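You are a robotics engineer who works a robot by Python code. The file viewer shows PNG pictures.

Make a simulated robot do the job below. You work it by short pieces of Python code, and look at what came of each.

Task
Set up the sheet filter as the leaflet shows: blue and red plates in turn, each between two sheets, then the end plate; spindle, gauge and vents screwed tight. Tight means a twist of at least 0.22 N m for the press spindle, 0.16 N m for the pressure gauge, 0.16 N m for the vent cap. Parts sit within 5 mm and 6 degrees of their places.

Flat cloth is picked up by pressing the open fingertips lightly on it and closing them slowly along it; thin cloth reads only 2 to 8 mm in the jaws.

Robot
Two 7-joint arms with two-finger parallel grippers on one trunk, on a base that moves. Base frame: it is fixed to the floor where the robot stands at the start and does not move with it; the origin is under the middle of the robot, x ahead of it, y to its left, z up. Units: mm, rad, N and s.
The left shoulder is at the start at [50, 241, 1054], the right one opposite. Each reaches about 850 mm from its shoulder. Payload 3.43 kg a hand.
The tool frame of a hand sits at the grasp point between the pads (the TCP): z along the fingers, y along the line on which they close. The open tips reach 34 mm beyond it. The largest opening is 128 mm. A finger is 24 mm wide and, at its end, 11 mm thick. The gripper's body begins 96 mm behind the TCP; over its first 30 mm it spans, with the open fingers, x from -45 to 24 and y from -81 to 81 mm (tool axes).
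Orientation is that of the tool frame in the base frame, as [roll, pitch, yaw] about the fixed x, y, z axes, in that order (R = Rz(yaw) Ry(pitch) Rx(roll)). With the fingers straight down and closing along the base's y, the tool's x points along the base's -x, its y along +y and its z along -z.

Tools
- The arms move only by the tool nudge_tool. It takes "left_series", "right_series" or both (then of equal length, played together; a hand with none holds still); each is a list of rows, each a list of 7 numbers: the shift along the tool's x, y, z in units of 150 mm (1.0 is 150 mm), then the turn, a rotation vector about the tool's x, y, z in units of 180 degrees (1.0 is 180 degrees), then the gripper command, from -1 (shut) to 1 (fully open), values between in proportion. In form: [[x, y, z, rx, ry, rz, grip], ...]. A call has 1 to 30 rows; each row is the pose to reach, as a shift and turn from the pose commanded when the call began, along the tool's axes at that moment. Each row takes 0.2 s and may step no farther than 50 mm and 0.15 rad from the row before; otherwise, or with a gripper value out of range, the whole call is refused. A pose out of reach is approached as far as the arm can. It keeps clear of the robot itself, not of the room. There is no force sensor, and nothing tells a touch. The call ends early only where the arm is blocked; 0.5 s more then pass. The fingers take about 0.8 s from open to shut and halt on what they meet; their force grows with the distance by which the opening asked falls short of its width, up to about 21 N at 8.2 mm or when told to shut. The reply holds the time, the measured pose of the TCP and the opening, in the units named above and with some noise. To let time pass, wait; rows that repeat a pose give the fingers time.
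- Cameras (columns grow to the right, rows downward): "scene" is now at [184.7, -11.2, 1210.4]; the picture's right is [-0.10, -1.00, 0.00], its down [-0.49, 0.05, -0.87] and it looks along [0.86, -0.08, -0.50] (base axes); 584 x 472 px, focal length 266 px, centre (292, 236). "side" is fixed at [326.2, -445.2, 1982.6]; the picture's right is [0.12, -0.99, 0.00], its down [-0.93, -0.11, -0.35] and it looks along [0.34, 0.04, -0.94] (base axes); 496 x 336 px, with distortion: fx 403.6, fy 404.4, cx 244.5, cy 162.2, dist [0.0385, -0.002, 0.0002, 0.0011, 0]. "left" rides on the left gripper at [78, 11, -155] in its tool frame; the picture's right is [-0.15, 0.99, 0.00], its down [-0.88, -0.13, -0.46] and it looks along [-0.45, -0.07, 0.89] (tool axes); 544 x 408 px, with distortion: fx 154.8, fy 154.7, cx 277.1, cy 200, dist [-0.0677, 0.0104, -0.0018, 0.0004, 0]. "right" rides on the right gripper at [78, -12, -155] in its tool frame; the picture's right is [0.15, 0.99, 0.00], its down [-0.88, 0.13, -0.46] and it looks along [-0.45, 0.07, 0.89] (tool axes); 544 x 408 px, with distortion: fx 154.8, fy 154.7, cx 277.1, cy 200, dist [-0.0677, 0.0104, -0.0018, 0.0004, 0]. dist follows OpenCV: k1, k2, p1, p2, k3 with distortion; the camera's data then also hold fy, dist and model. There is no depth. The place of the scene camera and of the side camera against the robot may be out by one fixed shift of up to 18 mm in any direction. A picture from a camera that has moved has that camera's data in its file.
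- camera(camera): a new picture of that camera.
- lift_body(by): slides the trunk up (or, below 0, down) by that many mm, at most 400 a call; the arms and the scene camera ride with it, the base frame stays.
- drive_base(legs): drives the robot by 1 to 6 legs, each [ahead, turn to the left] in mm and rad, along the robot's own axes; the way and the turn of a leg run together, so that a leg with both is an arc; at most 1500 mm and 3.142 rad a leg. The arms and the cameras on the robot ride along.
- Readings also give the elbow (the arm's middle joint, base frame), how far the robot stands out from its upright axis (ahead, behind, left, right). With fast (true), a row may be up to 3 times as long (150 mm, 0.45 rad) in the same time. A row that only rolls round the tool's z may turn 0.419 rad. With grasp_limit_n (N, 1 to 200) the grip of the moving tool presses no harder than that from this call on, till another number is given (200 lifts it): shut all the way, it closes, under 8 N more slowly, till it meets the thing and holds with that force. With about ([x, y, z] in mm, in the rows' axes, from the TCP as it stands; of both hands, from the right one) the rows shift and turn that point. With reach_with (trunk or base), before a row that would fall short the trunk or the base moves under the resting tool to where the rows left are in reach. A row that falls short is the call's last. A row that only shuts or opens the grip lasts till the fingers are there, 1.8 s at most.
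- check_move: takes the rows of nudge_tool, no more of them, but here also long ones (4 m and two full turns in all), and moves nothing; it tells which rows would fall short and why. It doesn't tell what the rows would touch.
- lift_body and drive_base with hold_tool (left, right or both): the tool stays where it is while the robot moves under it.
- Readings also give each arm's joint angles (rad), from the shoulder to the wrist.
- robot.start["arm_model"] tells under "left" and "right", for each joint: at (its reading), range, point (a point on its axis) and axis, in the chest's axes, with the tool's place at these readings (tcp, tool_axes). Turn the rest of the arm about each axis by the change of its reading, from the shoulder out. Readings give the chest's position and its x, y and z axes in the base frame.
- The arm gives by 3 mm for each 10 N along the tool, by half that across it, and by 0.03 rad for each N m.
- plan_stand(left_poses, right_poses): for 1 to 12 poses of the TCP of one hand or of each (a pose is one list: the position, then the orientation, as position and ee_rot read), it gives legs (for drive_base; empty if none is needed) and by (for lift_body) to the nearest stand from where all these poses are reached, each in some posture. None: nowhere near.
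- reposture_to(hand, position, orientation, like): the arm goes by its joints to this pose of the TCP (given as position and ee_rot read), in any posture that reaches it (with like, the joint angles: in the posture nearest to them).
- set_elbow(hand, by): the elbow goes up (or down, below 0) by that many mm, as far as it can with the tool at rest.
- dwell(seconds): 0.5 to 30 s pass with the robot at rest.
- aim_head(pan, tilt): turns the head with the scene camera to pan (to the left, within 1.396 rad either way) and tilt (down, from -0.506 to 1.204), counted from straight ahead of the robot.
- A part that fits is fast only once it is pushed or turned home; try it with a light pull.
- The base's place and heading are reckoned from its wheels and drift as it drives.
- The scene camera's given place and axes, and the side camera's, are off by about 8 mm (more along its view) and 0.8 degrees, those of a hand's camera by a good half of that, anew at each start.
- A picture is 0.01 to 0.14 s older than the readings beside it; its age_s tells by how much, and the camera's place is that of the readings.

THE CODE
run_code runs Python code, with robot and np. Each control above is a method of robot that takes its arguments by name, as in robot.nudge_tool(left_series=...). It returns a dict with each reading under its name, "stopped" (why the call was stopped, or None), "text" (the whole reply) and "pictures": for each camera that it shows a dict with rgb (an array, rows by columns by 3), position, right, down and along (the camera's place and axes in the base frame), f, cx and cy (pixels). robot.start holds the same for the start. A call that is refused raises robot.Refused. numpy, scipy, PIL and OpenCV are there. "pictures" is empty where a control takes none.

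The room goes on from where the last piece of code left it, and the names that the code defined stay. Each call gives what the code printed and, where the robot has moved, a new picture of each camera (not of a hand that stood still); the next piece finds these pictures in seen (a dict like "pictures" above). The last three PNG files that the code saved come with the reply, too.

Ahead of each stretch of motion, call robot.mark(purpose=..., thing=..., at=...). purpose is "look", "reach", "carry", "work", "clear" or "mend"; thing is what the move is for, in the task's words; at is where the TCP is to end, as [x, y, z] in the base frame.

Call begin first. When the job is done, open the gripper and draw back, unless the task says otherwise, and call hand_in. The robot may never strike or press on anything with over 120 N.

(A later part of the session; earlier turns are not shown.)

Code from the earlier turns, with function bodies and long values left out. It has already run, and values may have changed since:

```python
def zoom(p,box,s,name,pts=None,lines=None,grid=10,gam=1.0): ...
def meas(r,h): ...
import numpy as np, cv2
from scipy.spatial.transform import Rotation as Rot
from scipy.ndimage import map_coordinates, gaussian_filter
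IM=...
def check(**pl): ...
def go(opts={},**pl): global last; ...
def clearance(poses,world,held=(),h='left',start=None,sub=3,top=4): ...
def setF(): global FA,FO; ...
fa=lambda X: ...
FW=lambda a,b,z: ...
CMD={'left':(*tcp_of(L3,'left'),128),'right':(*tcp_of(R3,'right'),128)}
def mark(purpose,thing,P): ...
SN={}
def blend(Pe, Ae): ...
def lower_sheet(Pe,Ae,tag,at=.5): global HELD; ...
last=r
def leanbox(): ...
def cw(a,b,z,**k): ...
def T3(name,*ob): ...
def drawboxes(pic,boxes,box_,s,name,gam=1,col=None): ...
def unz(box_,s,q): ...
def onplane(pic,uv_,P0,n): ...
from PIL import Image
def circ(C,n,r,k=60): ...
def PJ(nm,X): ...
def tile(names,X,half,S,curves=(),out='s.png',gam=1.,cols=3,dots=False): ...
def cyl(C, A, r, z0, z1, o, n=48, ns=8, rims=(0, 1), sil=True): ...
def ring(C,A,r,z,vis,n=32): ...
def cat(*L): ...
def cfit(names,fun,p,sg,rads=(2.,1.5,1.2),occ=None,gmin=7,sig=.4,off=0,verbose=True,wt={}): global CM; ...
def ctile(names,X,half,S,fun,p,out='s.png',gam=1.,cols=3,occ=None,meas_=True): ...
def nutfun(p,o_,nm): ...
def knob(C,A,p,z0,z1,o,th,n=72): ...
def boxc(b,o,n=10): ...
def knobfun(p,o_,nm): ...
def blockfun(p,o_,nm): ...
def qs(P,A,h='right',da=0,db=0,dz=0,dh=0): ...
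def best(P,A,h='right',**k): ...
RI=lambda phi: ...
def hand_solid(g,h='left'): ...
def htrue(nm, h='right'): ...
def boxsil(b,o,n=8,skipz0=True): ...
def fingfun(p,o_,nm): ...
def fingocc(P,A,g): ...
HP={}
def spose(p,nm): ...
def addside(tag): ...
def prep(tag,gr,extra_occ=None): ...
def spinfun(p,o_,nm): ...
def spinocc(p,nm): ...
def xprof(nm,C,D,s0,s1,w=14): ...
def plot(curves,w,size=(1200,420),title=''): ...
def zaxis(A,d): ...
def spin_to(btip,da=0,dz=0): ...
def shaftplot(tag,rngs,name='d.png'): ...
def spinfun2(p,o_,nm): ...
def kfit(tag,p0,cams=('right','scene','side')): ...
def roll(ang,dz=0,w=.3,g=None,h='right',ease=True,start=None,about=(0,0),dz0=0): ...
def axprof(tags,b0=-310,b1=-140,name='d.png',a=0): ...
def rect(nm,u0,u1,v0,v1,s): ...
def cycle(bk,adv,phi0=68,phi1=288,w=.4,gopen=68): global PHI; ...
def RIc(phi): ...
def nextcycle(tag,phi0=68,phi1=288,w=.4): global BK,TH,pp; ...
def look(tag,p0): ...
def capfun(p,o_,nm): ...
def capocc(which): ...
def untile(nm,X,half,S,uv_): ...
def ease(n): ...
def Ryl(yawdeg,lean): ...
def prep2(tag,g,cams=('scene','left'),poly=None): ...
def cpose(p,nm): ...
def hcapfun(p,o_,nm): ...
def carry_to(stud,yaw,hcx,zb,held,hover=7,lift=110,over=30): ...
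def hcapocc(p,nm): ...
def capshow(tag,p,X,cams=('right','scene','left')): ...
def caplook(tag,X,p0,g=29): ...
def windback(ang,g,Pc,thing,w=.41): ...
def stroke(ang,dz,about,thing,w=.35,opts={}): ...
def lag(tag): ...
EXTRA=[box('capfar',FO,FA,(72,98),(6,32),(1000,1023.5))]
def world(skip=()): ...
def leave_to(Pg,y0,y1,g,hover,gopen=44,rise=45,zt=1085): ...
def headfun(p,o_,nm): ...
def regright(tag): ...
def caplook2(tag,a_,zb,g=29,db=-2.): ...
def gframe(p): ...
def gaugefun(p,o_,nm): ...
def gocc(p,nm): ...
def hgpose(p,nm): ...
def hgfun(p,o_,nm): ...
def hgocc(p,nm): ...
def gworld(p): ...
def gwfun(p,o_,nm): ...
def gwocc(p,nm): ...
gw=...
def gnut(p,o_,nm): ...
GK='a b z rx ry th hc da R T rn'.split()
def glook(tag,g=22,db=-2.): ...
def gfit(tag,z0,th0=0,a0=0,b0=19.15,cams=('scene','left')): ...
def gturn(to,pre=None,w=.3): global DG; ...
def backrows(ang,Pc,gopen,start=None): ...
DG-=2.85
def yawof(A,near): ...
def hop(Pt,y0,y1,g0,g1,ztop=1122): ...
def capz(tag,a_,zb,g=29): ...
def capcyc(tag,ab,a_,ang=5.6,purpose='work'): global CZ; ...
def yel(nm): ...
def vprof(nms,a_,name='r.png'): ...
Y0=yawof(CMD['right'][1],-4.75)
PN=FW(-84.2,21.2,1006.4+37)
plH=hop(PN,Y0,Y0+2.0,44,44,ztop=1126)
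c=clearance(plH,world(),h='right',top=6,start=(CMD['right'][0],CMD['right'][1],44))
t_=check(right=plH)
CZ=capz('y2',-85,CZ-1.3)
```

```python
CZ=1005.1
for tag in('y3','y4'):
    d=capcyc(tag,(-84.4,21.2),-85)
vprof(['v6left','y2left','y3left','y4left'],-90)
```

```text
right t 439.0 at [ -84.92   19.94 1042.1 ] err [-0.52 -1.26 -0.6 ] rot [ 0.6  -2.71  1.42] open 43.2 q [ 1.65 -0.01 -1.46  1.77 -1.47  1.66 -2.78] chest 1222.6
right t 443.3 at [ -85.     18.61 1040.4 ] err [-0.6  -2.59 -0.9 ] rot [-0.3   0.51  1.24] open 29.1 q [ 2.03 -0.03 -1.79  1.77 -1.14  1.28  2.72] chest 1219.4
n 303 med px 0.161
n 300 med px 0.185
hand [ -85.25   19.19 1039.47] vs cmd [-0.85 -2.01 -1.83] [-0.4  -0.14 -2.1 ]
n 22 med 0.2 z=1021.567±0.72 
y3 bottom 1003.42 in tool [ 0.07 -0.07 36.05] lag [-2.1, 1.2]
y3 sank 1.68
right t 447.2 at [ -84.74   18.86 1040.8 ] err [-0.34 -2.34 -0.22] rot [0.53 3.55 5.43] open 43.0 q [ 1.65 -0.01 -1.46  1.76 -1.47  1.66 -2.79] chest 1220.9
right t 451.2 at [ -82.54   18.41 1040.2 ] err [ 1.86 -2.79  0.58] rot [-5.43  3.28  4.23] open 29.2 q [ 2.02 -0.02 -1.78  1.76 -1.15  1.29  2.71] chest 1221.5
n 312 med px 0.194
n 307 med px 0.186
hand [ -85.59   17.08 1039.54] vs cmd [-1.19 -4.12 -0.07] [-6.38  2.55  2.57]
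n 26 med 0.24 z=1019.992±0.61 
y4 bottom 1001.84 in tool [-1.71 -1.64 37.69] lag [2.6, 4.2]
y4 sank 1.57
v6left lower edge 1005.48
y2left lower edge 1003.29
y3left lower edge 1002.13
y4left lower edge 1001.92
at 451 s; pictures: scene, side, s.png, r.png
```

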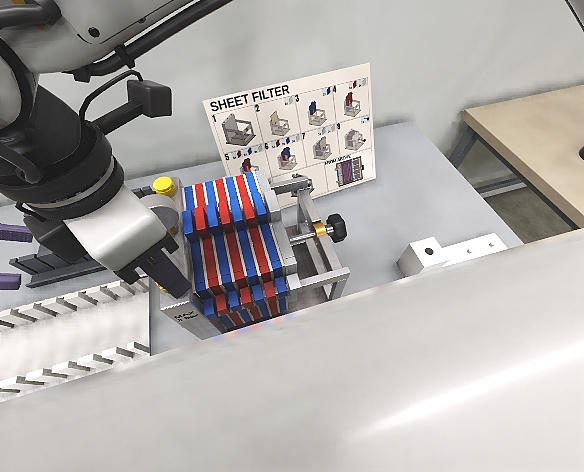

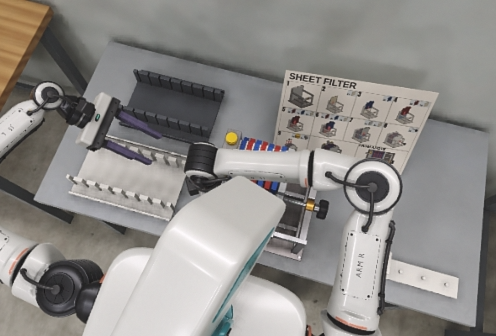

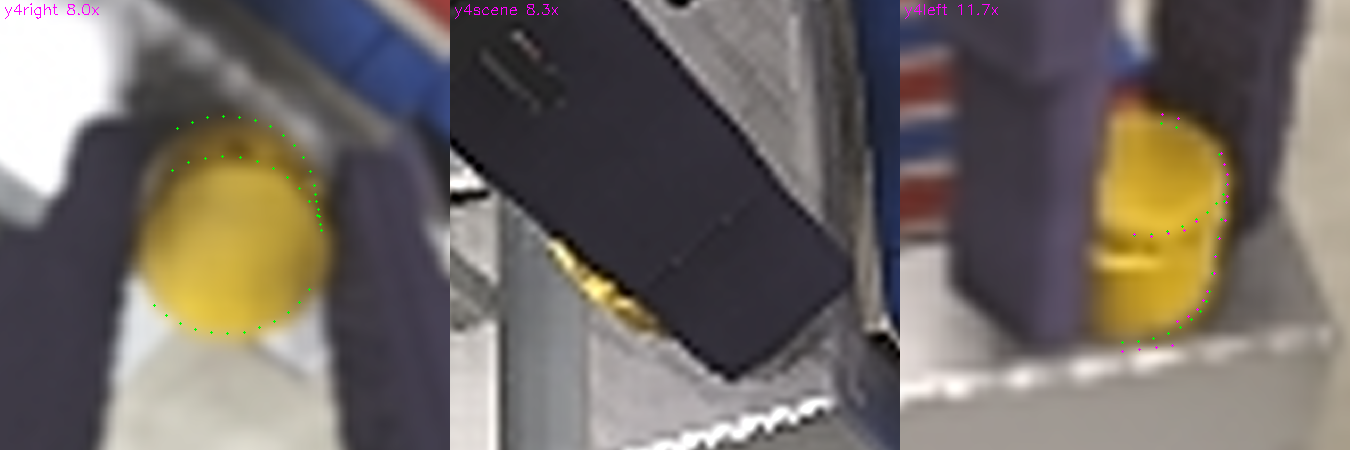

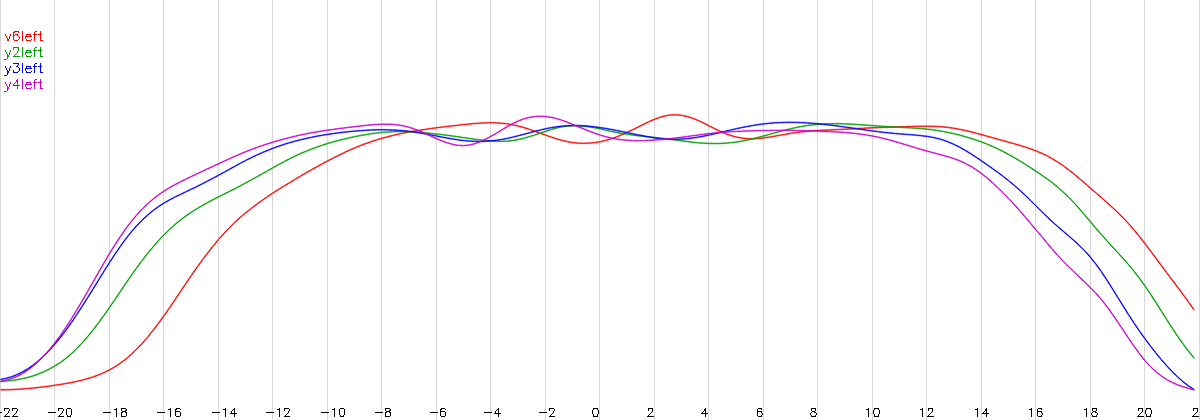

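```python
Pc=FW(-84.4,21.2,1041)
mark('clear','vent cap',Pc);go(right=backrows(2.6,Pc,46));assert last['right_opening']>43
CZ=capz('y5',-85,1003.3,46)
oc=fingocc(*HP['y5'],46)+[EXTRA[-1]]
for a_ in(85,-85):
    for nm in('y5left','y5scene'):
        print(a_,nm,end=' ');cfit([nm],capfun,dict(a=a_-.15,b=19.15,z=1021.5,rx=0,ry=0,R=14.6,H=18.15),dict(z=3),occ=oc)
vprof(['w2left','y1left','y5left'],-85,'d.png');vprof(['w2left','y1left','y5left'],85)
zoom(SN['y5']['pics']['left'],(205,70,345,135),9,'r.png',grid=0)
```

```text
right t 453.5 at [ -83.52   20.07 1040.5 ] err [ 0.88 -1.13 -0.5 ] rot [-2.02 -2.58  4.24] open 45.7 q [ 1.78 -0.   -1.58  1.76 -1.36  1.52  0.19] chest 1221.4
n 309 med px 0.178
n 302 med px 0.181
hand [ -82.65   19.   1041.12] vs cmd [ 1.75 -2.2   0.12] [-1.9  -5.95  3.09]
n 86 med 0.18 z=1021.360±0.29 
y5 bottom 1003.21 in tool [ 0.21 -2.73 37.89] lag [3.1, 4.2]
85 y5left n 62 med 0.23 z=1021.316±0.34 
85 y5scene n 51 med 0.2 z=1021.453±0.35 
-85 y5left n 58 med 0.19 z=1021.284±0.32 
-85 y5scene n 28 med 0.1 z=1021.650±0.58 
w2left lower edge 1004.21
y1left lower edge 1004.64
y5left lower edge 1001.45
w2left lower edge 1002.6
y1left lower edge 1001.4
y5left lower edge 1001.61
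at 453 s; pictures: scene, right, side, s.png, d.png, r.png
```

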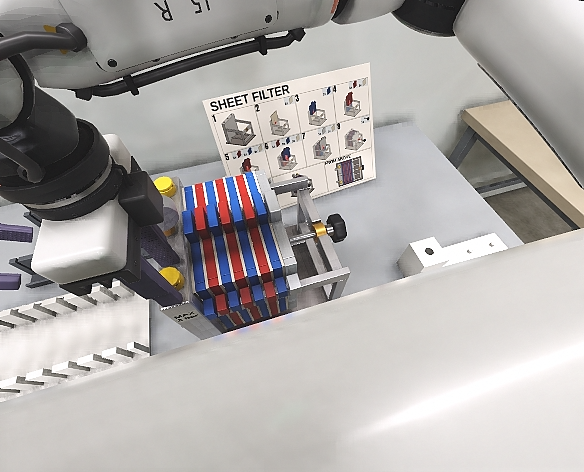

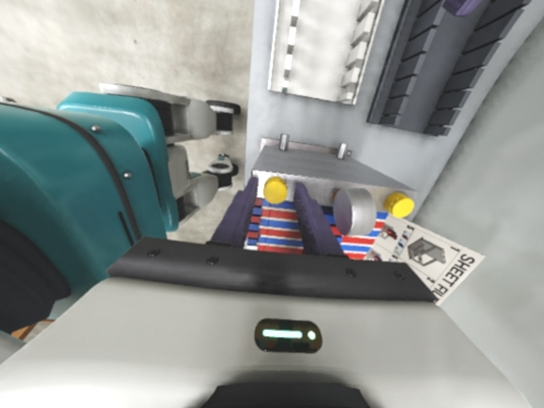

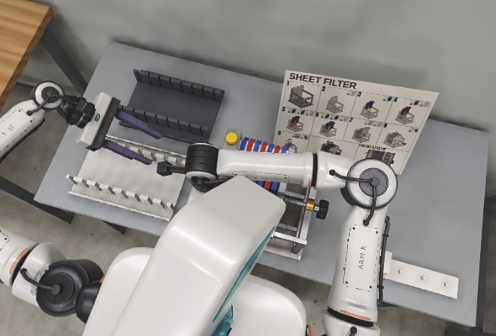

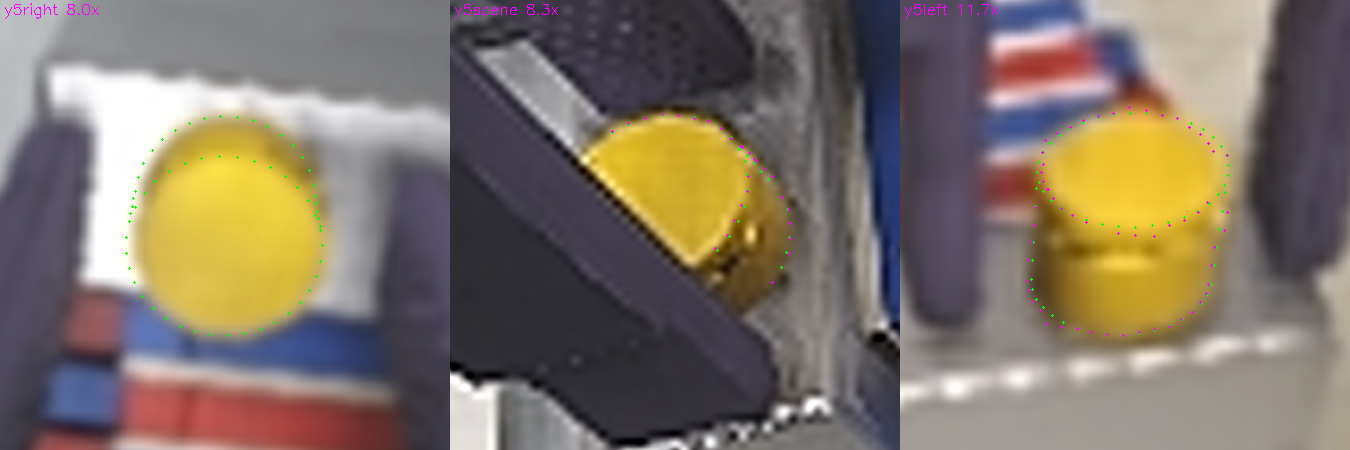

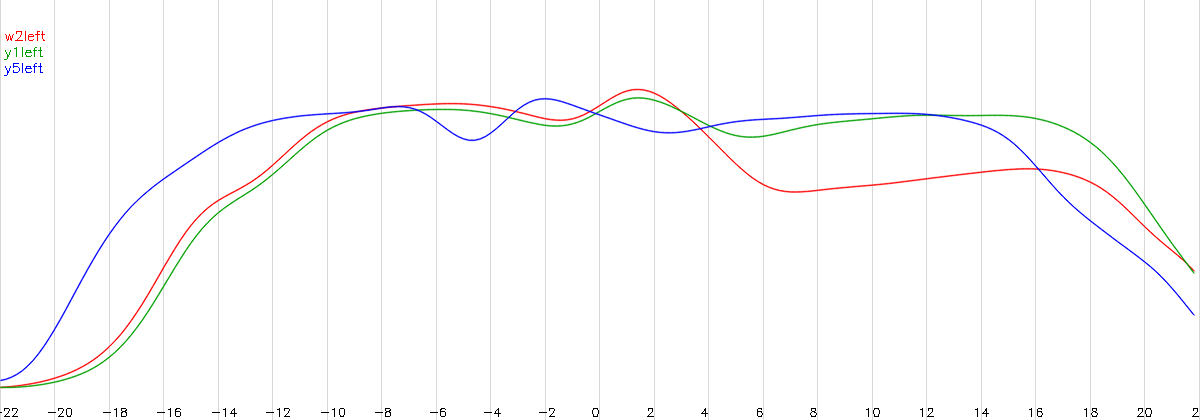

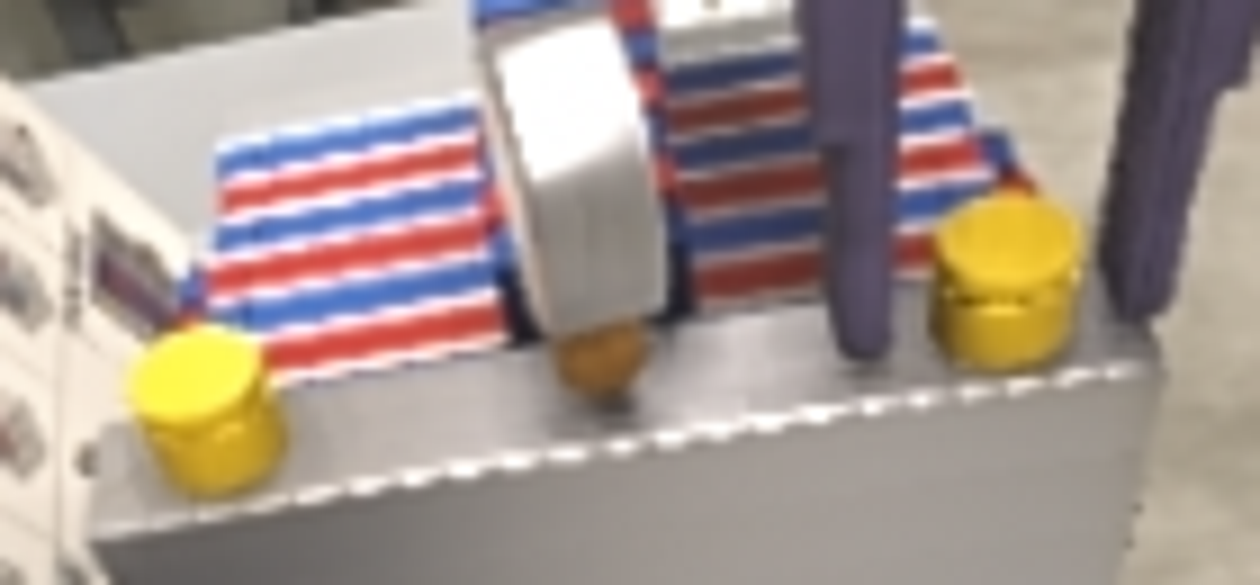

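```python
import inspect
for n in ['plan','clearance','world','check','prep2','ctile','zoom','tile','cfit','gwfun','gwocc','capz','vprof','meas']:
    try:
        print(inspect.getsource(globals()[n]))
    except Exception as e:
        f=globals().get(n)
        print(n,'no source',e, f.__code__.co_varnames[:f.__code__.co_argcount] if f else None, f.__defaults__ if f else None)
print(gw, GK)
print(last['text'])
glook('z0')
p=gfit('z0',1007.3,DG)
print(p)
```

```text
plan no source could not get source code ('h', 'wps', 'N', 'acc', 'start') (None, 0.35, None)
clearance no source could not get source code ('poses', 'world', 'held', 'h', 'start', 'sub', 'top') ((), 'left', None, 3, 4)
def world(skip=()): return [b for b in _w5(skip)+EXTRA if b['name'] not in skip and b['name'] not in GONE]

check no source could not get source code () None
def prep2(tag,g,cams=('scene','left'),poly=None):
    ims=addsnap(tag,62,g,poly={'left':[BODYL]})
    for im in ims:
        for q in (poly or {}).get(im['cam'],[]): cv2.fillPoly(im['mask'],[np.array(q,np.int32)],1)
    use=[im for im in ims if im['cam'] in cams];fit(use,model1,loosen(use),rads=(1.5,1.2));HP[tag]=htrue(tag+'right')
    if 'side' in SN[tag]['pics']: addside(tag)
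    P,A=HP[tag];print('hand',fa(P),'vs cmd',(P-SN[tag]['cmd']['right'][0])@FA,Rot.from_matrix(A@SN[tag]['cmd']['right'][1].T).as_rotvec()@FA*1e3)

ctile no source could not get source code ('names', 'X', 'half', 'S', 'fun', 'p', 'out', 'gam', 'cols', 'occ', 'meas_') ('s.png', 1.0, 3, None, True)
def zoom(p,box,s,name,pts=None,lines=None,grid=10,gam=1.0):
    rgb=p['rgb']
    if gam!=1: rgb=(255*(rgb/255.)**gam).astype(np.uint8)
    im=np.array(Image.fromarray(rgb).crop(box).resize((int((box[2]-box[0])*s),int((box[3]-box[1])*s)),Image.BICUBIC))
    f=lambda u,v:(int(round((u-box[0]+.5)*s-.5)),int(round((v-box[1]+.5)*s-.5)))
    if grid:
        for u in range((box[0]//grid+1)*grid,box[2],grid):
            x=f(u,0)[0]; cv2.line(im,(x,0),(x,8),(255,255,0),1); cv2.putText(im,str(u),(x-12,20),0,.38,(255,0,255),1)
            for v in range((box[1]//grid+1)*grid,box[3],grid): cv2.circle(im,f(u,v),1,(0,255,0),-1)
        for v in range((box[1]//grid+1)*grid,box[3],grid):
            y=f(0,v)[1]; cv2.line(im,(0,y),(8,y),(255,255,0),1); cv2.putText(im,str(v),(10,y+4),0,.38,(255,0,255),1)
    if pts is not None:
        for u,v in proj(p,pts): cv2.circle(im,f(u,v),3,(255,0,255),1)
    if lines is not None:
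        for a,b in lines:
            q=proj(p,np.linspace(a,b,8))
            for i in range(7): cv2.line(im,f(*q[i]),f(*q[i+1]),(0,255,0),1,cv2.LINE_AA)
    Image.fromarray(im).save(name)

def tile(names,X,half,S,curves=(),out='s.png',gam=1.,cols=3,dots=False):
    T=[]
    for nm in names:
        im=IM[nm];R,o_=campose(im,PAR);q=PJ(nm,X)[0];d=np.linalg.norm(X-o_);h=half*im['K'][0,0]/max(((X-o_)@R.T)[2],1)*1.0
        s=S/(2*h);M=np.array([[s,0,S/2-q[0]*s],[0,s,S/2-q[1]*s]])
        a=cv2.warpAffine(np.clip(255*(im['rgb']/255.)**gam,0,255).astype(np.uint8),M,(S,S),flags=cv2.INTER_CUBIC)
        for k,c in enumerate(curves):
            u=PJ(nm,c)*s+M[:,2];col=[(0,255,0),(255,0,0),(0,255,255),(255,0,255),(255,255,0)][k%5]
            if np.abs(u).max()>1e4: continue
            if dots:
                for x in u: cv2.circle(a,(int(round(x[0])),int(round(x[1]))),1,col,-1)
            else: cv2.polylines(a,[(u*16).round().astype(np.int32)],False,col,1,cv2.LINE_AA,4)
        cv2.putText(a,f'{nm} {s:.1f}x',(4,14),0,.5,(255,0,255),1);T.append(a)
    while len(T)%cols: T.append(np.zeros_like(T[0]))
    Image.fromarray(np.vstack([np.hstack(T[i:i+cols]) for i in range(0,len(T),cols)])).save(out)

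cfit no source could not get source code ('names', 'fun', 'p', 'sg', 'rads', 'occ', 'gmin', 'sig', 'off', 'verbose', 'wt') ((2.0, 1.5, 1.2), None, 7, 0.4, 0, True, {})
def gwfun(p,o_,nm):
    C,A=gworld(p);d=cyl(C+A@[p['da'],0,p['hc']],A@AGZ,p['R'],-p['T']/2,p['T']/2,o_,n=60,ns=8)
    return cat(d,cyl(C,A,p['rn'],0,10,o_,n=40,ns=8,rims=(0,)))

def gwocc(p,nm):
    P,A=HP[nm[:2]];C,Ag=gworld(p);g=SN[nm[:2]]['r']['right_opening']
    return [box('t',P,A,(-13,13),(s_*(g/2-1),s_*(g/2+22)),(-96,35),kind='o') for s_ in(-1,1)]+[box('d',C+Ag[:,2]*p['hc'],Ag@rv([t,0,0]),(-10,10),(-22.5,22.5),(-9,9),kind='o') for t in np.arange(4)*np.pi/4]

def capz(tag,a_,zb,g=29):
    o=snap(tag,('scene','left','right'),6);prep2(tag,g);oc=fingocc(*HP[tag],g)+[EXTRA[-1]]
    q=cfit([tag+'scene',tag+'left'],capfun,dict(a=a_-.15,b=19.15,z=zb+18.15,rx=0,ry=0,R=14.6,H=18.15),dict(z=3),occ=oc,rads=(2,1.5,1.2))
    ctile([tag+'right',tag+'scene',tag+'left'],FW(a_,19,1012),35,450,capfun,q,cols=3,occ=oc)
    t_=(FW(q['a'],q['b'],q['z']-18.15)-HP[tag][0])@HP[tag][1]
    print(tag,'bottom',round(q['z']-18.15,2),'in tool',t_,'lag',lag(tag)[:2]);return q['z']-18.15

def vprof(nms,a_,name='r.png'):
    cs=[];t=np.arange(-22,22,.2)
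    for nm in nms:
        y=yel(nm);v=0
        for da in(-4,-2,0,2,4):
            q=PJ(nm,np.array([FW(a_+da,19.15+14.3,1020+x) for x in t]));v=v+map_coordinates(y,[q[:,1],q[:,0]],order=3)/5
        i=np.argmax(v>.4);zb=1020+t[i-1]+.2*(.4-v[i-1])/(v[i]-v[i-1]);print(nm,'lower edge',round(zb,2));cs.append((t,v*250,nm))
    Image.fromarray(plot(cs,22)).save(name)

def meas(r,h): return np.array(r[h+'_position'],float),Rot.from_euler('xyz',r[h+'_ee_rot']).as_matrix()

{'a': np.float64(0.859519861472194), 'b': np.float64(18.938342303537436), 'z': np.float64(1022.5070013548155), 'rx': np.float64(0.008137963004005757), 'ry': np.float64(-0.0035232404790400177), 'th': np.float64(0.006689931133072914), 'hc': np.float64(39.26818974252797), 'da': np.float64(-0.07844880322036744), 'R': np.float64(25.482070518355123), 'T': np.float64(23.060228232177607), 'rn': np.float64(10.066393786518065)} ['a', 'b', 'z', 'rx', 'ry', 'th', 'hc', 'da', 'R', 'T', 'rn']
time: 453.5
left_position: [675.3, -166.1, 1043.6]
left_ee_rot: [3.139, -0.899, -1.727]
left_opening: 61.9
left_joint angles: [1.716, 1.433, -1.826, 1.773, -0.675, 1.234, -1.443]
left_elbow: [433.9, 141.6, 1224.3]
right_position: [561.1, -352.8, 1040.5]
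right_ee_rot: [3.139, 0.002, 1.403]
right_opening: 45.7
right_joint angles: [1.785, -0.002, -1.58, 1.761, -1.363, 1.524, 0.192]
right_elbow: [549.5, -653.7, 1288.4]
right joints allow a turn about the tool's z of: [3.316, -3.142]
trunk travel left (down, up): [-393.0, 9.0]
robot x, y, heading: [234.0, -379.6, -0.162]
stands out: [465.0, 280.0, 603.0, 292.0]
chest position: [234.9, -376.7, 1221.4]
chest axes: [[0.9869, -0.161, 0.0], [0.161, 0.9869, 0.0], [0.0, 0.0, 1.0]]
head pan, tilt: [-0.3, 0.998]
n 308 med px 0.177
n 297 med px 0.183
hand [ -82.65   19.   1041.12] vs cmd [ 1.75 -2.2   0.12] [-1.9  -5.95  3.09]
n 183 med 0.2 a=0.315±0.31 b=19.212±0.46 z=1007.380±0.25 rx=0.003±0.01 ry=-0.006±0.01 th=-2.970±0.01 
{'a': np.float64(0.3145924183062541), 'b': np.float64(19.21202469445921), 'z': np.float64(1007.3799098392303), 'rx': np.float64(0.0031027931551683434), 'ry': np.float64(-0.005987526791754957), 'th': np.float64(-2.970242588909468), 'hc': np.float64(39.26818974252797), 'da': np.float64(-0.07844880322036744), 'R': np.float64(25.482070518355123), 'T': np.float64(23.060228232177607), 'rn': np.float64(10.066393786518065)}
at 453 s; pictures: s.png
```

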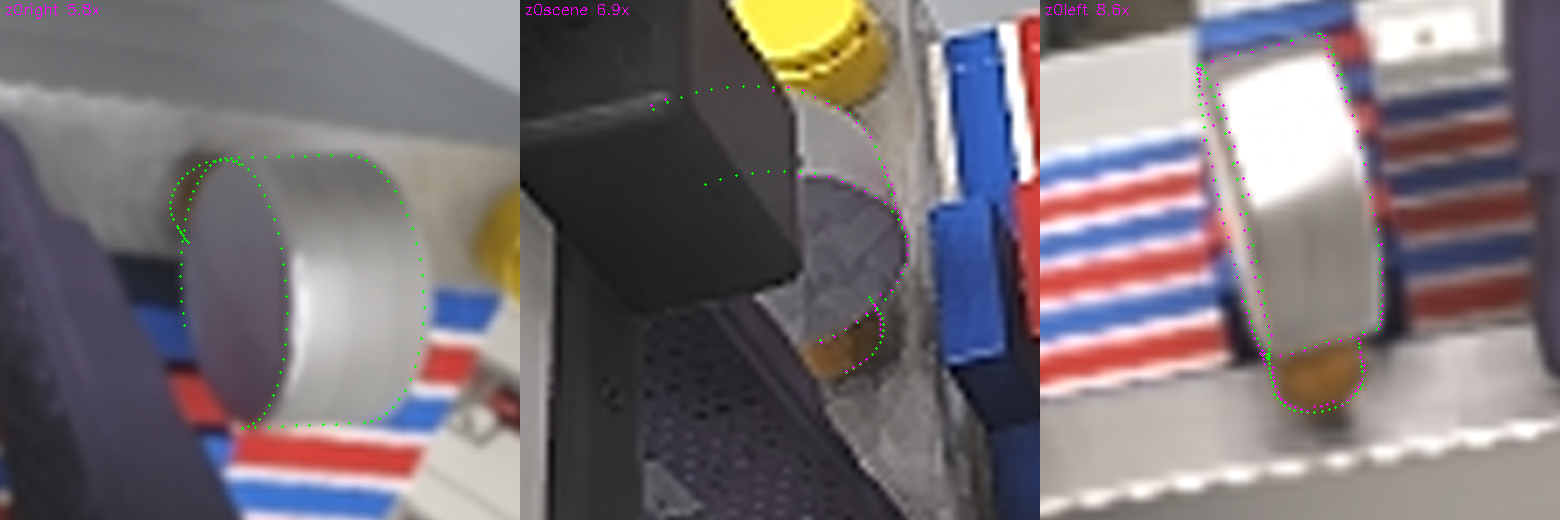

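```python
DG=-2.978
y0=yawof(CMD['right'][1],-1.58);y1=DG+np.pi
Pt=FW(-0.6,21.0,1007.35+63.2)
pl=hop(Pt,y0,y1,46,70)
print(y0,y1,len(pl))
for p_ in pl: print(np.round(fa(p_[0]),1),round(yawof(p_[1],-.7),2),round(p_[2],1))
print(clearance(pl,world(),(),h='right',start=CMD['right']))
print([ (b['name']) for b in EXTRA])
print(check(right=pl))
rr=roll(4.71,1.12,w=.4,start=(pl[-1][0],pl[-1][1],70))
print(clearance(rr,world(skip=('gaugeon',)),(),h='right',start=pl[-1]))
```

```text
-1.5799999999999996 0.1635926535897929 16
[ -84.4   21.2 1049. ] -1.58 46.0
[ -84.4   21.2 1062.7] -1.51 46.0
[ -84.4   21.2 1085.5] -1.39 46.0
[ -84.3   21.2 1112.1] -1.25 46.0
[ -76.8   21.2 1128.2] -1.11 46.0
[ -65.5   21.2 1131.9] -0.97 46.0
[ -50.7   21.1 1132. ] -0.83 46.0
[ -35.8   21.1 1132. ] -0.69 46.0
[ -21.8   21.1 1130.4] -0.55 46.0
[ -11.3   21.  1125.7] -0.41 46.0
[  -5.3   21.  1119.4] -0.27 70.0
[  -2.   21. 1112.] -0.13 70.0
[  -0.7   21.  1104. ] -0.01 70.0
[  -0.6   21.  1092.6] 0.07 70.0
[  -0.6   21.  1076.4] 0.14 70.0
[  -0.6   21.  1070.6] 0.16 70.0
[(('tip', 'gaugeon'), 5.4, 15), (('finger', 'gaugeon'), 5.5, 15), (('tip', 'capnear'), 8.9, 1), (('tip', 'head'), 9.5, 0)]
['capfar', 'capnear', 'gaugeon']
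every row is in reach
[(('tip', 'packtab'), 21.5, 11), (('tip', 'capnear'), 26.0, 12), (('tip', 'capfar'), 27.3, 12), (('tip', 'stud'), 33.1, 6)]
at 453 s; pictures: scene, side
```

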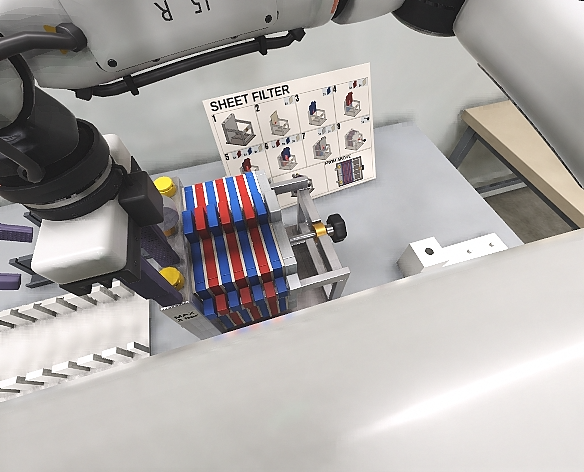

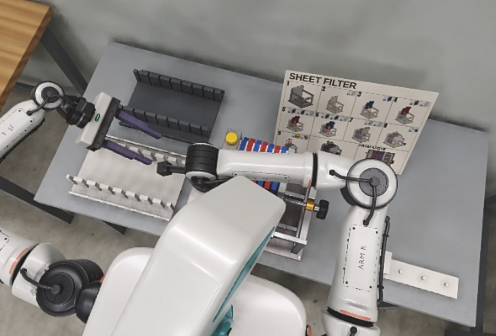

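```python
pl=[(p_[0],p_[1],46 if i<4 else 70) for i,p_ in enumerate(pl)]
print(clearance(pl,world(),(),h='right',start=CMD['right']))
mark('reach','pressure gauge',Pt);r=go(right=pl)
print(r['stopped'],r['right_opening'],r['right_joint angles'])
glook('z1',70)
p=gfit('z1',1007.3,DG)
P,A=HP['z1'];print('gauge axis in tool',(FW(0.1,19.15,1046.6)-P)@A)
```

```text
[(('tip', 'gaugeon'), 5.4, 15), (('finger', 'gaugeon'), 5.5, 15), (('tip', 'capnear'), 8.9, 1), (('tip', 'head'), 9.5, 0)]
right t 457.2 at [  -0.35   21.47 1069.8 ] err [ 0.25  0.47 -0.75] rot [-3.87  1.39 -1.35] open 69.7 q [ 1.69 -0.02 -1.44  1.45 -1.46  1.72 -1.81] chest 1221.4
None 69.7 [1.691, -0.019, -1.438, 1.454, -1.464, 1.716, -1.813]
n 389 med px 0.206
n 383 med px 0.195
hand [   0.38   21.1  1069.14] vs cmd [ 0.98  0.1  -1.41] [-2.25  1.39 -3.05]
n 172 med 0.19 a=0.683±0.34 b=18.940±0.46 z=1006.983±0.35 rx=0.006±0.01 ry=-0.008±0.01 th=-2.970±0.01 
gauge axis in tool [ 0.55 -1.83 22.55]
at 457 s; pictures: scene, right, side, s.png
```

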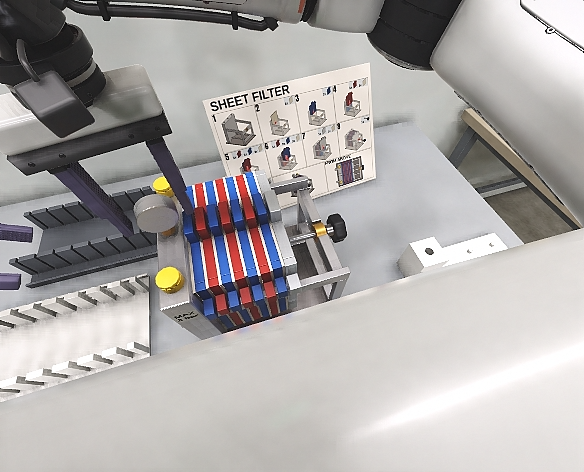

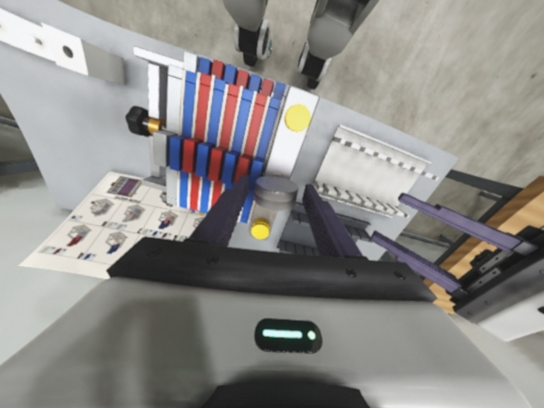

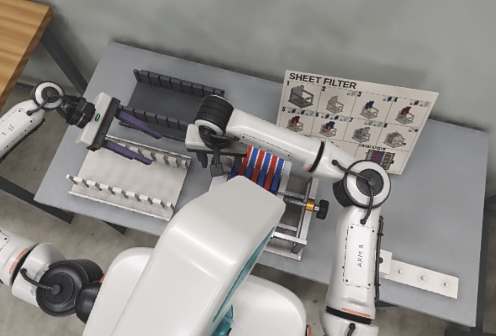

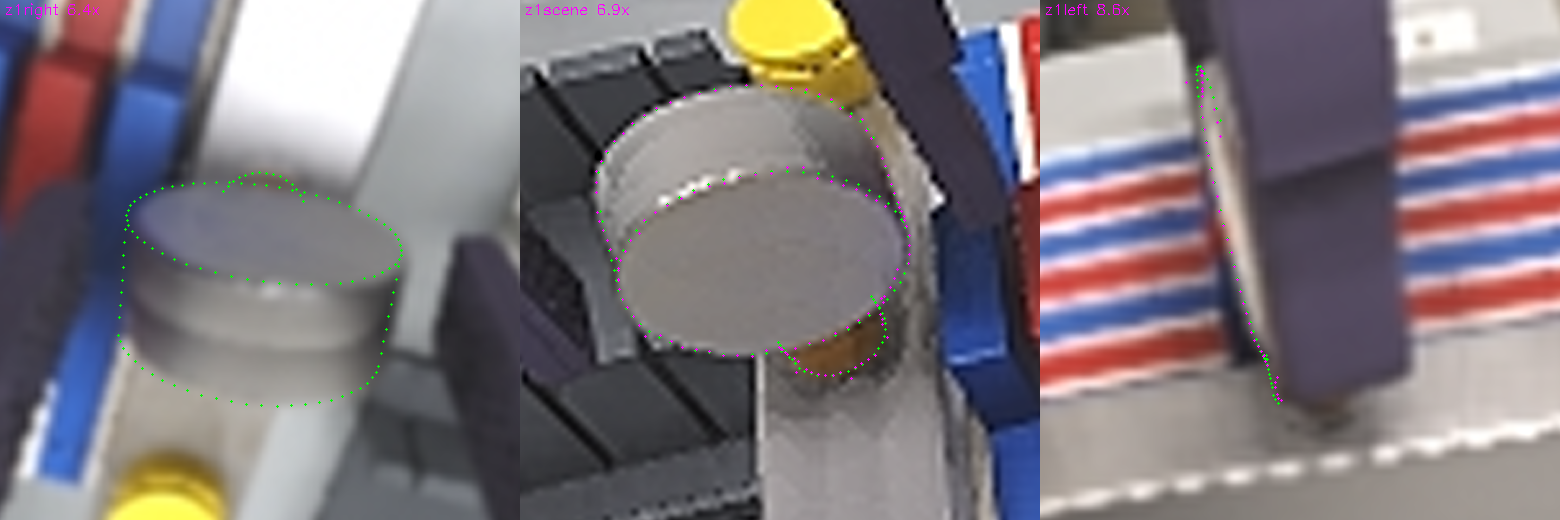

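```python
for t in HP:
    if t in SN and 'right' in SN[t]['cmd']:
        Pc,Ac,gc=SN[t]['cmd']['right'];c=fa(Pc)
        if abs(c[1]-20)<8 and c[2]>1030 and abs(c[0])<95:
            Pm,Am=meas(SN[t]['r'],'right');q=SN[t]['r']['right_joint angles']
            print(t,np.round(c,1),'q7',q[6],'yaw',round(yawof(Ac,-1.65-q[6]),2),'g',gc,SN[t]['r']['right_opening'],'true-cmd',np.round((HP[t][0]-Pc)@FA,1),'meas-cmd',np.round((Pm-Pc)@FA,1))
```

```text
u3 [  85.9   20.6 1055.9] q7 -2.808 yaw 0.85 g 0.0 29.4 true-cmd [-1.4 -1.6 -0.6] meas-cmd [-1.3 -1.1 -0.1]
u4 [  86.9   22.4 1045.9] q7 -2.81 yaw 0.85 g 0 29.4 true-cmd [ 0.1 -2.2  2.3] meas-cmd [-1.  -1.6  1.2]
u5 [  85.5   23.2 1043.1] q7 2.775 yaw -4.75 g 0 29.4 true-cmd [ 0.1 -2.2  0.5] meas-cmd [-1.  -0.5 -0.4]
u6 [  85.3   20.9 1042.8] q7 -2.805 yaw 0.85 g 42 42.2 true-cmd [-0.3 -1.6  0.5] meas-cmd [-1.2 -2.7  0.3]
u7 [  85.9   20.7 1038.6] q7 2.786 yaw -4.75 g 0 29.0 true-cmd [-0.8 -1.7  2.3] meas-cmd [-0.7 -1.   3.7]
u8 [  85.8   20.8 1040.1] q7 2.782 yaw -4.75 g 0 29.0 true-cmd [-0.2 -1.3 -2.5] meas-cmd [-0.5 -0.6 -2.3]
v3 [ -85.    19.9 1057.6] q7 -2.782 yaw 1.42 g 0.0 28.3 true-cmd [-0.8 -2.   0.2] meas-cmd [ 0.4 -0.2  0.8]
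v4 [ -84.9   21.7 1047.6] q7 -2.775 yaw 1.42 g 0 28.3 true-cmd [-1.  -2.2  0.2] meas-cmd [-0.3 -2.3  0.2]
v5 [ -84.5   21.7 1044.4] q7 -2.779 yaw 1.42 g 0 28.3 true-cmd [-1.3 -2.3  3.5] meas-cmd [-0.6 -2.3  3.4]
v6 [ -84.5   21.7 1044.4] q7 2.712 yaw -4.18 g 0 28.3 true-cmd [-1.8 -2.4  3.1] meas-cmd [-1.1 -2.1  3.5]
v7 [ -84.2   21.3 1041.6] q7 2.716 yaw -4.18 g 0 28.8 true-cmd [-1.7 -3.5  2.4] meas-cmd [-1.  -1.8  1.7]
v8 [ -84.2   21.3 1041.4] q7 2.73 yaw -4.18 g 0 29.0 true-cmd [-1.  -4.1 -0.9] meas-cmd [ 0.1 -3.3 -0.9]
w4 [  -0.2   21.8 1086. ] q7 2.988 yaw -4.71 g 0.0 23.5 true-cmd [ 0.5 -2.1  0.7] meas-cmd [ 0.9 -1.9  1.9]
w5 [  -1.    21.9 1066.5] q7 3.002 yaw -4.71 g 0 23.5 true-cmd [-1.7 -3.   8.9] meas-cmd [ 0.5 -1.8  6.3]
w6 [  -0.    21.6 1071.5] q7 -0.093 yaw -1.57 g 66 66.1 true-cmd [ 1.5 -2.3 -0. ] meas-cmd [-0.4 -0.8 -0.2]
w7 [  -0.8   21.  1069.7] q7 2.868 yaw -4.57 g 0 23.8 true-cmd [-0.4 -1.4  1.2] meas-cmd [-0.  -1.4  0.6]
w8 [  -0.6   21.  1069.7] q7 3.007 yaw -4.85 g 0 23.9 true-cmd [ 0.8 -0.6  1.1] meas-cmd [ 0.7 -1.   0.4]
w9 [  -0.6   21.  1069.7] q7 3.007 yaw -4.85 g 0 23.9 true-cmd [ 0.8 -0.6  1.1] meas-cmd [ 0.7 -1.   0.4]
x1 [  -0.6   21.  1070. ] q7 0.017 yaw -1.71 g 0.0 23.4 true-cmd [ 1.1 -2.1  0.1] meas-cmd [-0.2 -1.5 -0.3]
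x2 [  -0.6   21.  1068.8] q7 2.756 yaw -4.56 g 0.0 23.3 true-cmd [-0.4 -0.6 -0.8] meas-cmd [ 0.8 -1.7 -0.7]
x3 [  85.6   20.8 1041.6] q7 -2.815 yaw 0.85 g 44.0 43.8 true-cmd [-0.8 -1.9 -0.9] meas-cmd [-0.1 -1.1  0.5]
x4 [  85.6   20.8 1040. ] q7 2.709 yaw -4.75 g 0 28.9 true-cmd [-2.3 -1.9 -0.7] meas-cmd [-1.2 -1.  -0.3]
x5 [  85.8   20.7 1040.1] q7 2.698 yaw -4.75 g 0 28.8 true-cmd [-2.5 -3.6 -0.6] meas-cmd [-1.1 -2.6  0.3]
x6 [  85.8   21.2 1039.5] q7 2.712 yaw -4.75 g 0 28.8 true-cmd [-2.6 -1.6 -0.1] meas-cmd [-1.  -0.8 -0.5]
y1 [ -84.2   21.2 1043.4] q7 -2.787 yaw 1.42 g 44.0 43.6 true-cmd [-0.7 -2.  -1.4] meas-cmd [ 1.  -2.1 -0.9]
y2 [ -84.2   21.2 1041.9] q7 2.71 yaw -4.18 g 0 29.4 true-cmd [-2.1 -1.2 -0.2] meas-cmd [-1.3 -1.9 -0.9]
y3 [ -84.4   21.2 1041.3] q7 2.716 yaw -4.18 g 0 29.1 true-cmd [-0.9 -2.  -1.8] meas-cmd [-0.6 -2.6 -0.9]
y4 [ -84.4   21.2 1039.6] q7 2.71 yaw -4.18 g 0 29.2 true-cmd [-1.2 -4.1 -0.1] meas-cmd [ 1.9 -2.8  0.6]
y5 [ -84.4   21.2 1041. ] q7 0.192 yaw -1.58 g 46 45.7 true-cmd [ 1.8 -2.2  0.1] meas-cmd [ 0.9 -1.1 -0.5]
z0 [ -84.4   21.2 1041. ] q7 0.192 yaw -1.58 g 46 45.7 true-cmd [ 1.8 -2.2  0.1] meas-cmd [ 0.9 -1.1 -0.5]
z1 [  -0.6   21.  1070.6] q7 -1.813 yaw 0.16 g 70 69.7 true-cmd [ 1.   0.1 -1.4] meas-cmd [ 0.3  0.5 -0.8]
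at 457 s; pictures: none, as the robot has not moved
```

```python
def gstroke(to,w=.36,endab=(-0.4,20.8),midab=None,shutfirst=True):
    global DG
    P0,A0,_=CMD['right'];ang=DG-to;dz=ang*1.5/2/np.pi
    rr=roll(ang,0,w=w,start=(P0,A0,0));n=len(rr);c0=fa(P0);pl=[(P0,A0,0)] if shutfirst else []
    for i,x in enumerate(rr):
        f=(i+1)/n
        ab=c0[:2]+(np.array(endab)-c0[:2])*f
        if midab is not None: ab=ab+(np.array(midab)-c0[:2])*min(1,(i+1)/2)*(1-f)
        pl.append((FW(ab[0],ab[1],c0[2]-dz*f),x[1],0))
    mark('work','pressure gauge',pl[-1][0]);r=go(right=pl)
    if r['stopped'] is None: DG=to
    lg=(Rot.from_matrix(meas(r,'right')[1]@CMD['right'][1].T).as_rotvec()@FA)[2]*1e3
    print('D',round(to,3),'lag',round(lg,1),'open',r['right_opening'],'stopped',r['stopped']);return r
r=gstroke(DG-1.5*np.pi,midab=(-0.8,20.0))
glook('z2',50)
p=gfit('z2',1006.2,DG)
```

```text
right t 461.4 at [  -0.25   19.66 1067.4 ] err [ 0.15 -1.14 -2.02] rot [ 0.26 -1.57 -0.96] open 50.6 q [ 1.92 -0.01 -1.7   1.47 -1.22  1.49  2.85] chest 1220.5
D -7.69 lag -1.0 open 50.6 stopped None
n 407 med px 0.198
n 392 med px 0.192
hand [  -0.72   19.88 1068.69] vs cmd [-0.32 -0.92 -0.73] [-0.44 -3.14 -3.42]
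n 162 med 0.18 a=0.016±0.36 b=19.162±0.25 z=1006.751±0.22 rx=0.009±0.01 ry=0.004±0.01 th=-7.694±0.01
at 461 s; pictures: scene, right, side, s.png
```

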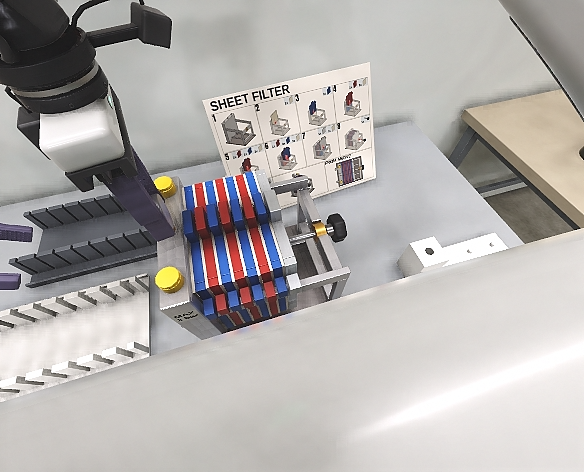

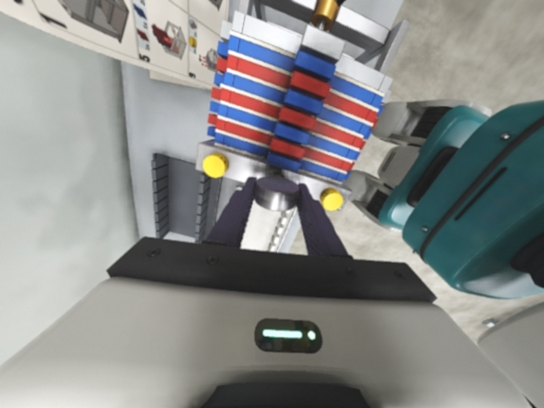

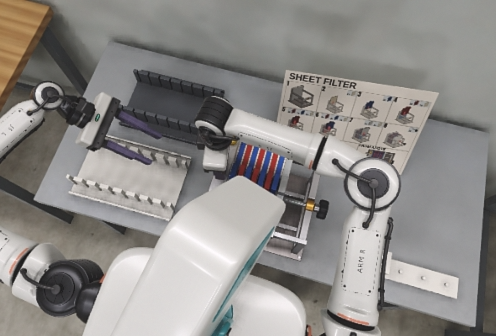

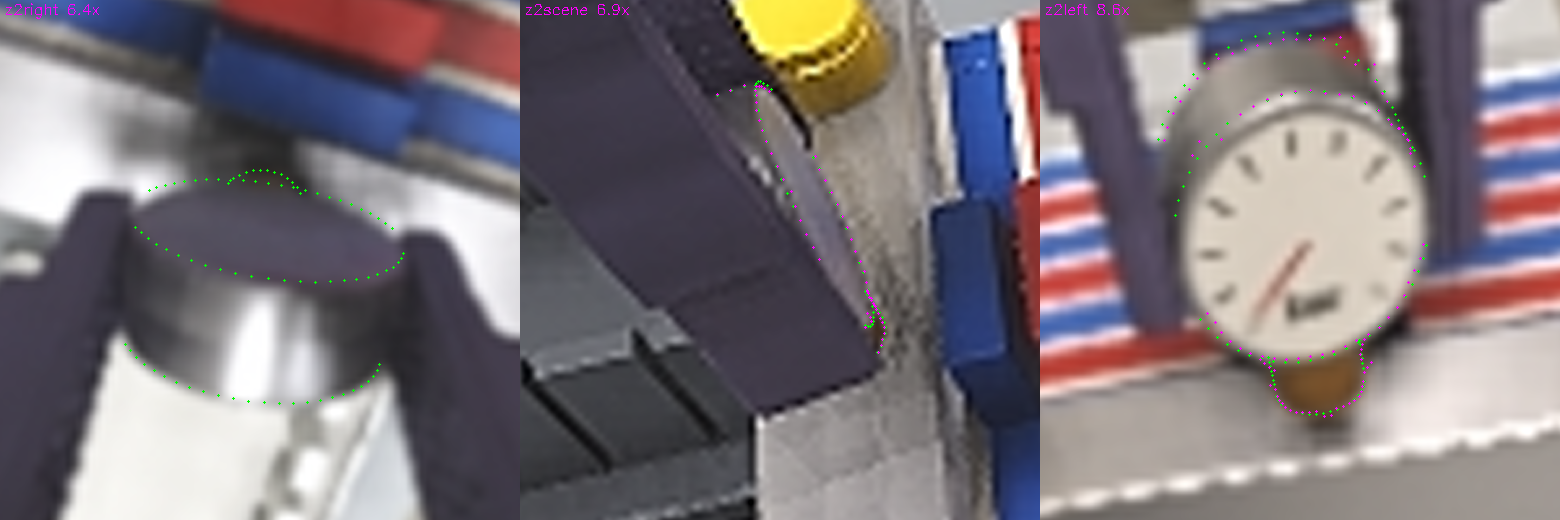

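```python
def gback(ang,ab=(-0.9,20.2),gopen=70):
    P0,A0,_=CMD['right'];Pc=FW(ab[0],ab[1],fa(P0)[2])
    pl=backrows(ang,Pc,gopen)
    assert all(x[2]==gopen for x in pl)
    mark('reach','pressure gauge',Pc);r=go(right=pl)
    assert r['stopped'] is None and r['right_opening']>gopen-3,(r['stopped'],r['right_opening'])
    return r
r=gback(1.5*np.pi)
glook('z3',70)
p=gfit('z3',1006.3,DG)
P,A=HP['z3'];print('gauge axis in tool',(FW(0.1,19.15,1046.6)-P)@A,'yaw',yawof(CMD['right'][1],0))
if abs(p['th']-DG)<.06:
    r=gstroke(DG-1.5*np.pi)
    glook('z4',23)
    p=gfit('z4',1005.1,DG)
```

```text
right t 464.7 at [  -0.44   18.32 1068.2 ] err [ 0.46 -1.88 -1.22] rot [-4.37 -1.74  0.83] open 69.8 q [ 1.69 -0.01 -1.44  1.46 -1.46  1.72 -1.81] chest 1220.5
n 402 med px 0.218
n 394 med px 0.198
hand [  -1.01   19.28 1067.41] vs cmd [-0.11 -0.92 -2.02] [-3.65  1.35  0.15]
n 178 med 0.26 a=-0.217±0.43 b=18.786±0.27 z=1006.527±0.34 rx=0.003±0.01 ry=-0.007±0.01 th=-7.703±0.01 
gauge axis in tool [-1.11 -0.24 20.81] yaw 0.1635926535897929
right t 468.9 at [   0.44   18.56 1066.2 ] err [ 0.84 -2.24 -2.1 ] rot [-2.23  1.24  1.04] open 23.3 q [ 1.91 -0.01 -1.7   1.46 -1.22  1.49  2.85] chest 1222.2
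D -12.403 lag 1.0 open 23.3 stopped None
n 403 med px 0.174
n 394 med px 0.196
hand [  -0.43   19.27 1067.  ] vs cmd [-0.03 -1.53 -1.3 ] [-4.02  3.86  2.47]
n 143 med 0.22 a=0.107±0.34 b=19.451±0.43 z=1005.166±0.33 rx=0.003±0.01 ry=-0.005±0.01 th=-12.391±0.01
at 469 s; pictures: scene, right, side, s.png
```

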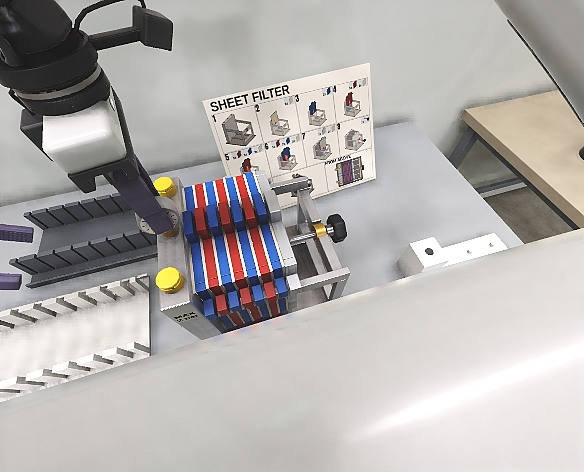

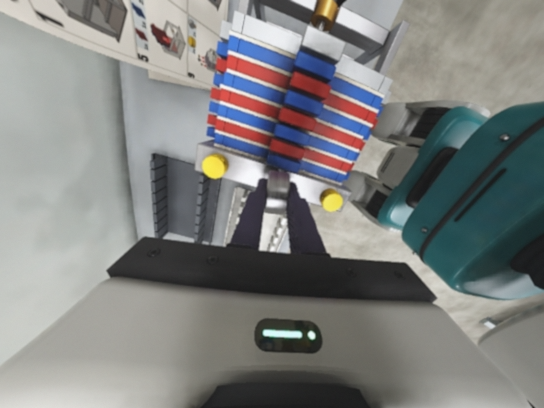

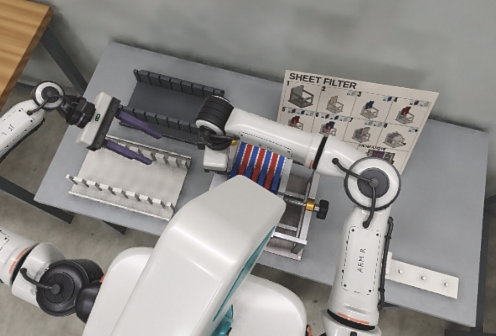

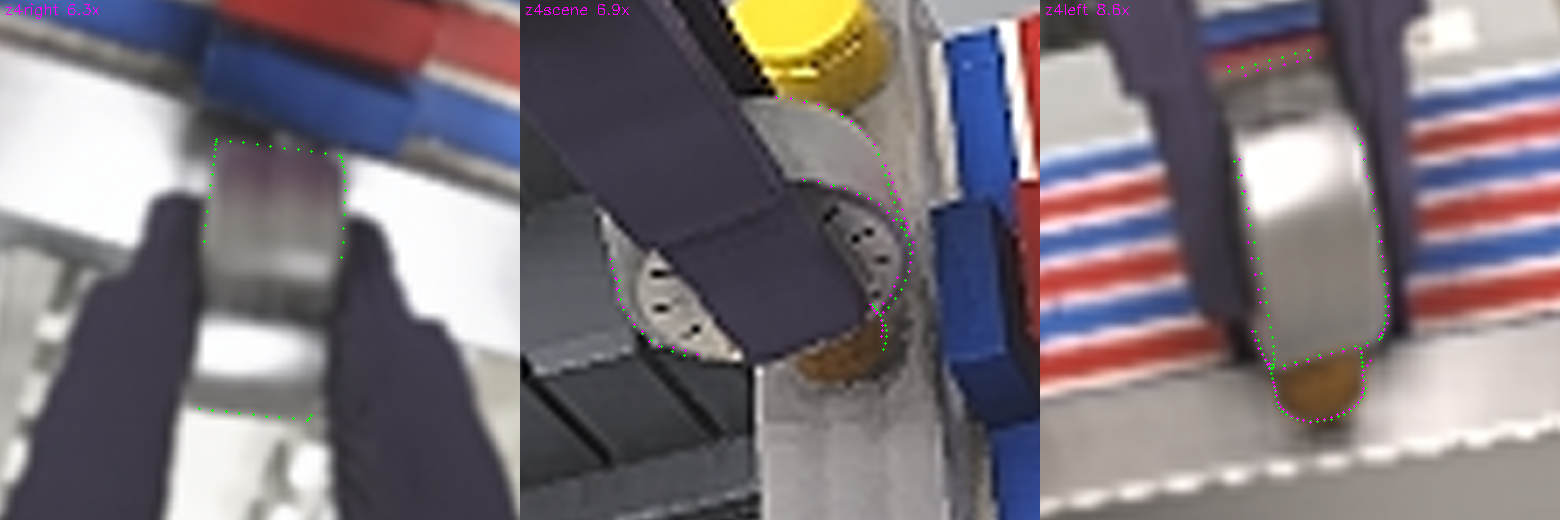

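```python
r=gback(1.5*np.pi,ab=(-0.6,20.6))
glook('z5',70)
p=gfit('z5',1005.1,DG)
P,A=HP['z5'];print('gauge axis in tool',(FW(0.1,19.15,1044.4)-P)@A,'yaw',yawof(CMD['right'][1],0))
if abs(p['th']-DG)<.06:
    r=gstroke(DG-1.5*np.pi)
    glook('z6',50)
    p=gfit('z6',1004.0,DG)
```

```text
right t 472.8 at [   0.52   19.28 1068.1 ] err [ 1.12 -1.32 -0.2 ] rot [-5.02  2.2   3.84] open 69.8 q [ 1.69 -0.01 -1.44  1.46 -1.47  1.71 -1.82] chest 1222.2
n 402 med px 0.202
n 399 med px 0.2
hand [   1.2    18.53 1068.23] vs cmd [ 1.8  -2.07 -0.07] [-1.01  3.24  2.03]
n 164 med 0.19 a=0.841±0.35 b=18.975±0.41 z=1004.723±0.42 rx=0.008±0.01 ry=-0.016±0.01 th=-12.392±0.01 
gauge axis in tool [ 0.9   0.81 23.84] yaw 0.1635926535897929
right t 477.0 at [  -0.5    19.32 1066.4 ] err [-0.1  -1.48 -0.77] rot [ 0.26 -1.57 -4.96] open 50.9 q [ 1.92 -0.01 -1.7   1.46 -1.22  1.48  2.85] chest 1219.3
D -17.115 lag -5.0 open 50.9 stopped None
n 398 med px 0.182
n 387 med px 0.194
hand [  -1.68   20.72 1066.06] vs cmd [-1.28 -0.08 -1.12] [-2.16  0.74 -7.56]
n 184 med 0.2 a=-0.076±0.35 b=19.364±0.28 z=1004.032±0.20 rx=0.012±0.01 ry=-0.000±0.01 th=-17.114±0.01
at 477 s; pictures: scene, right, side, s.png
```

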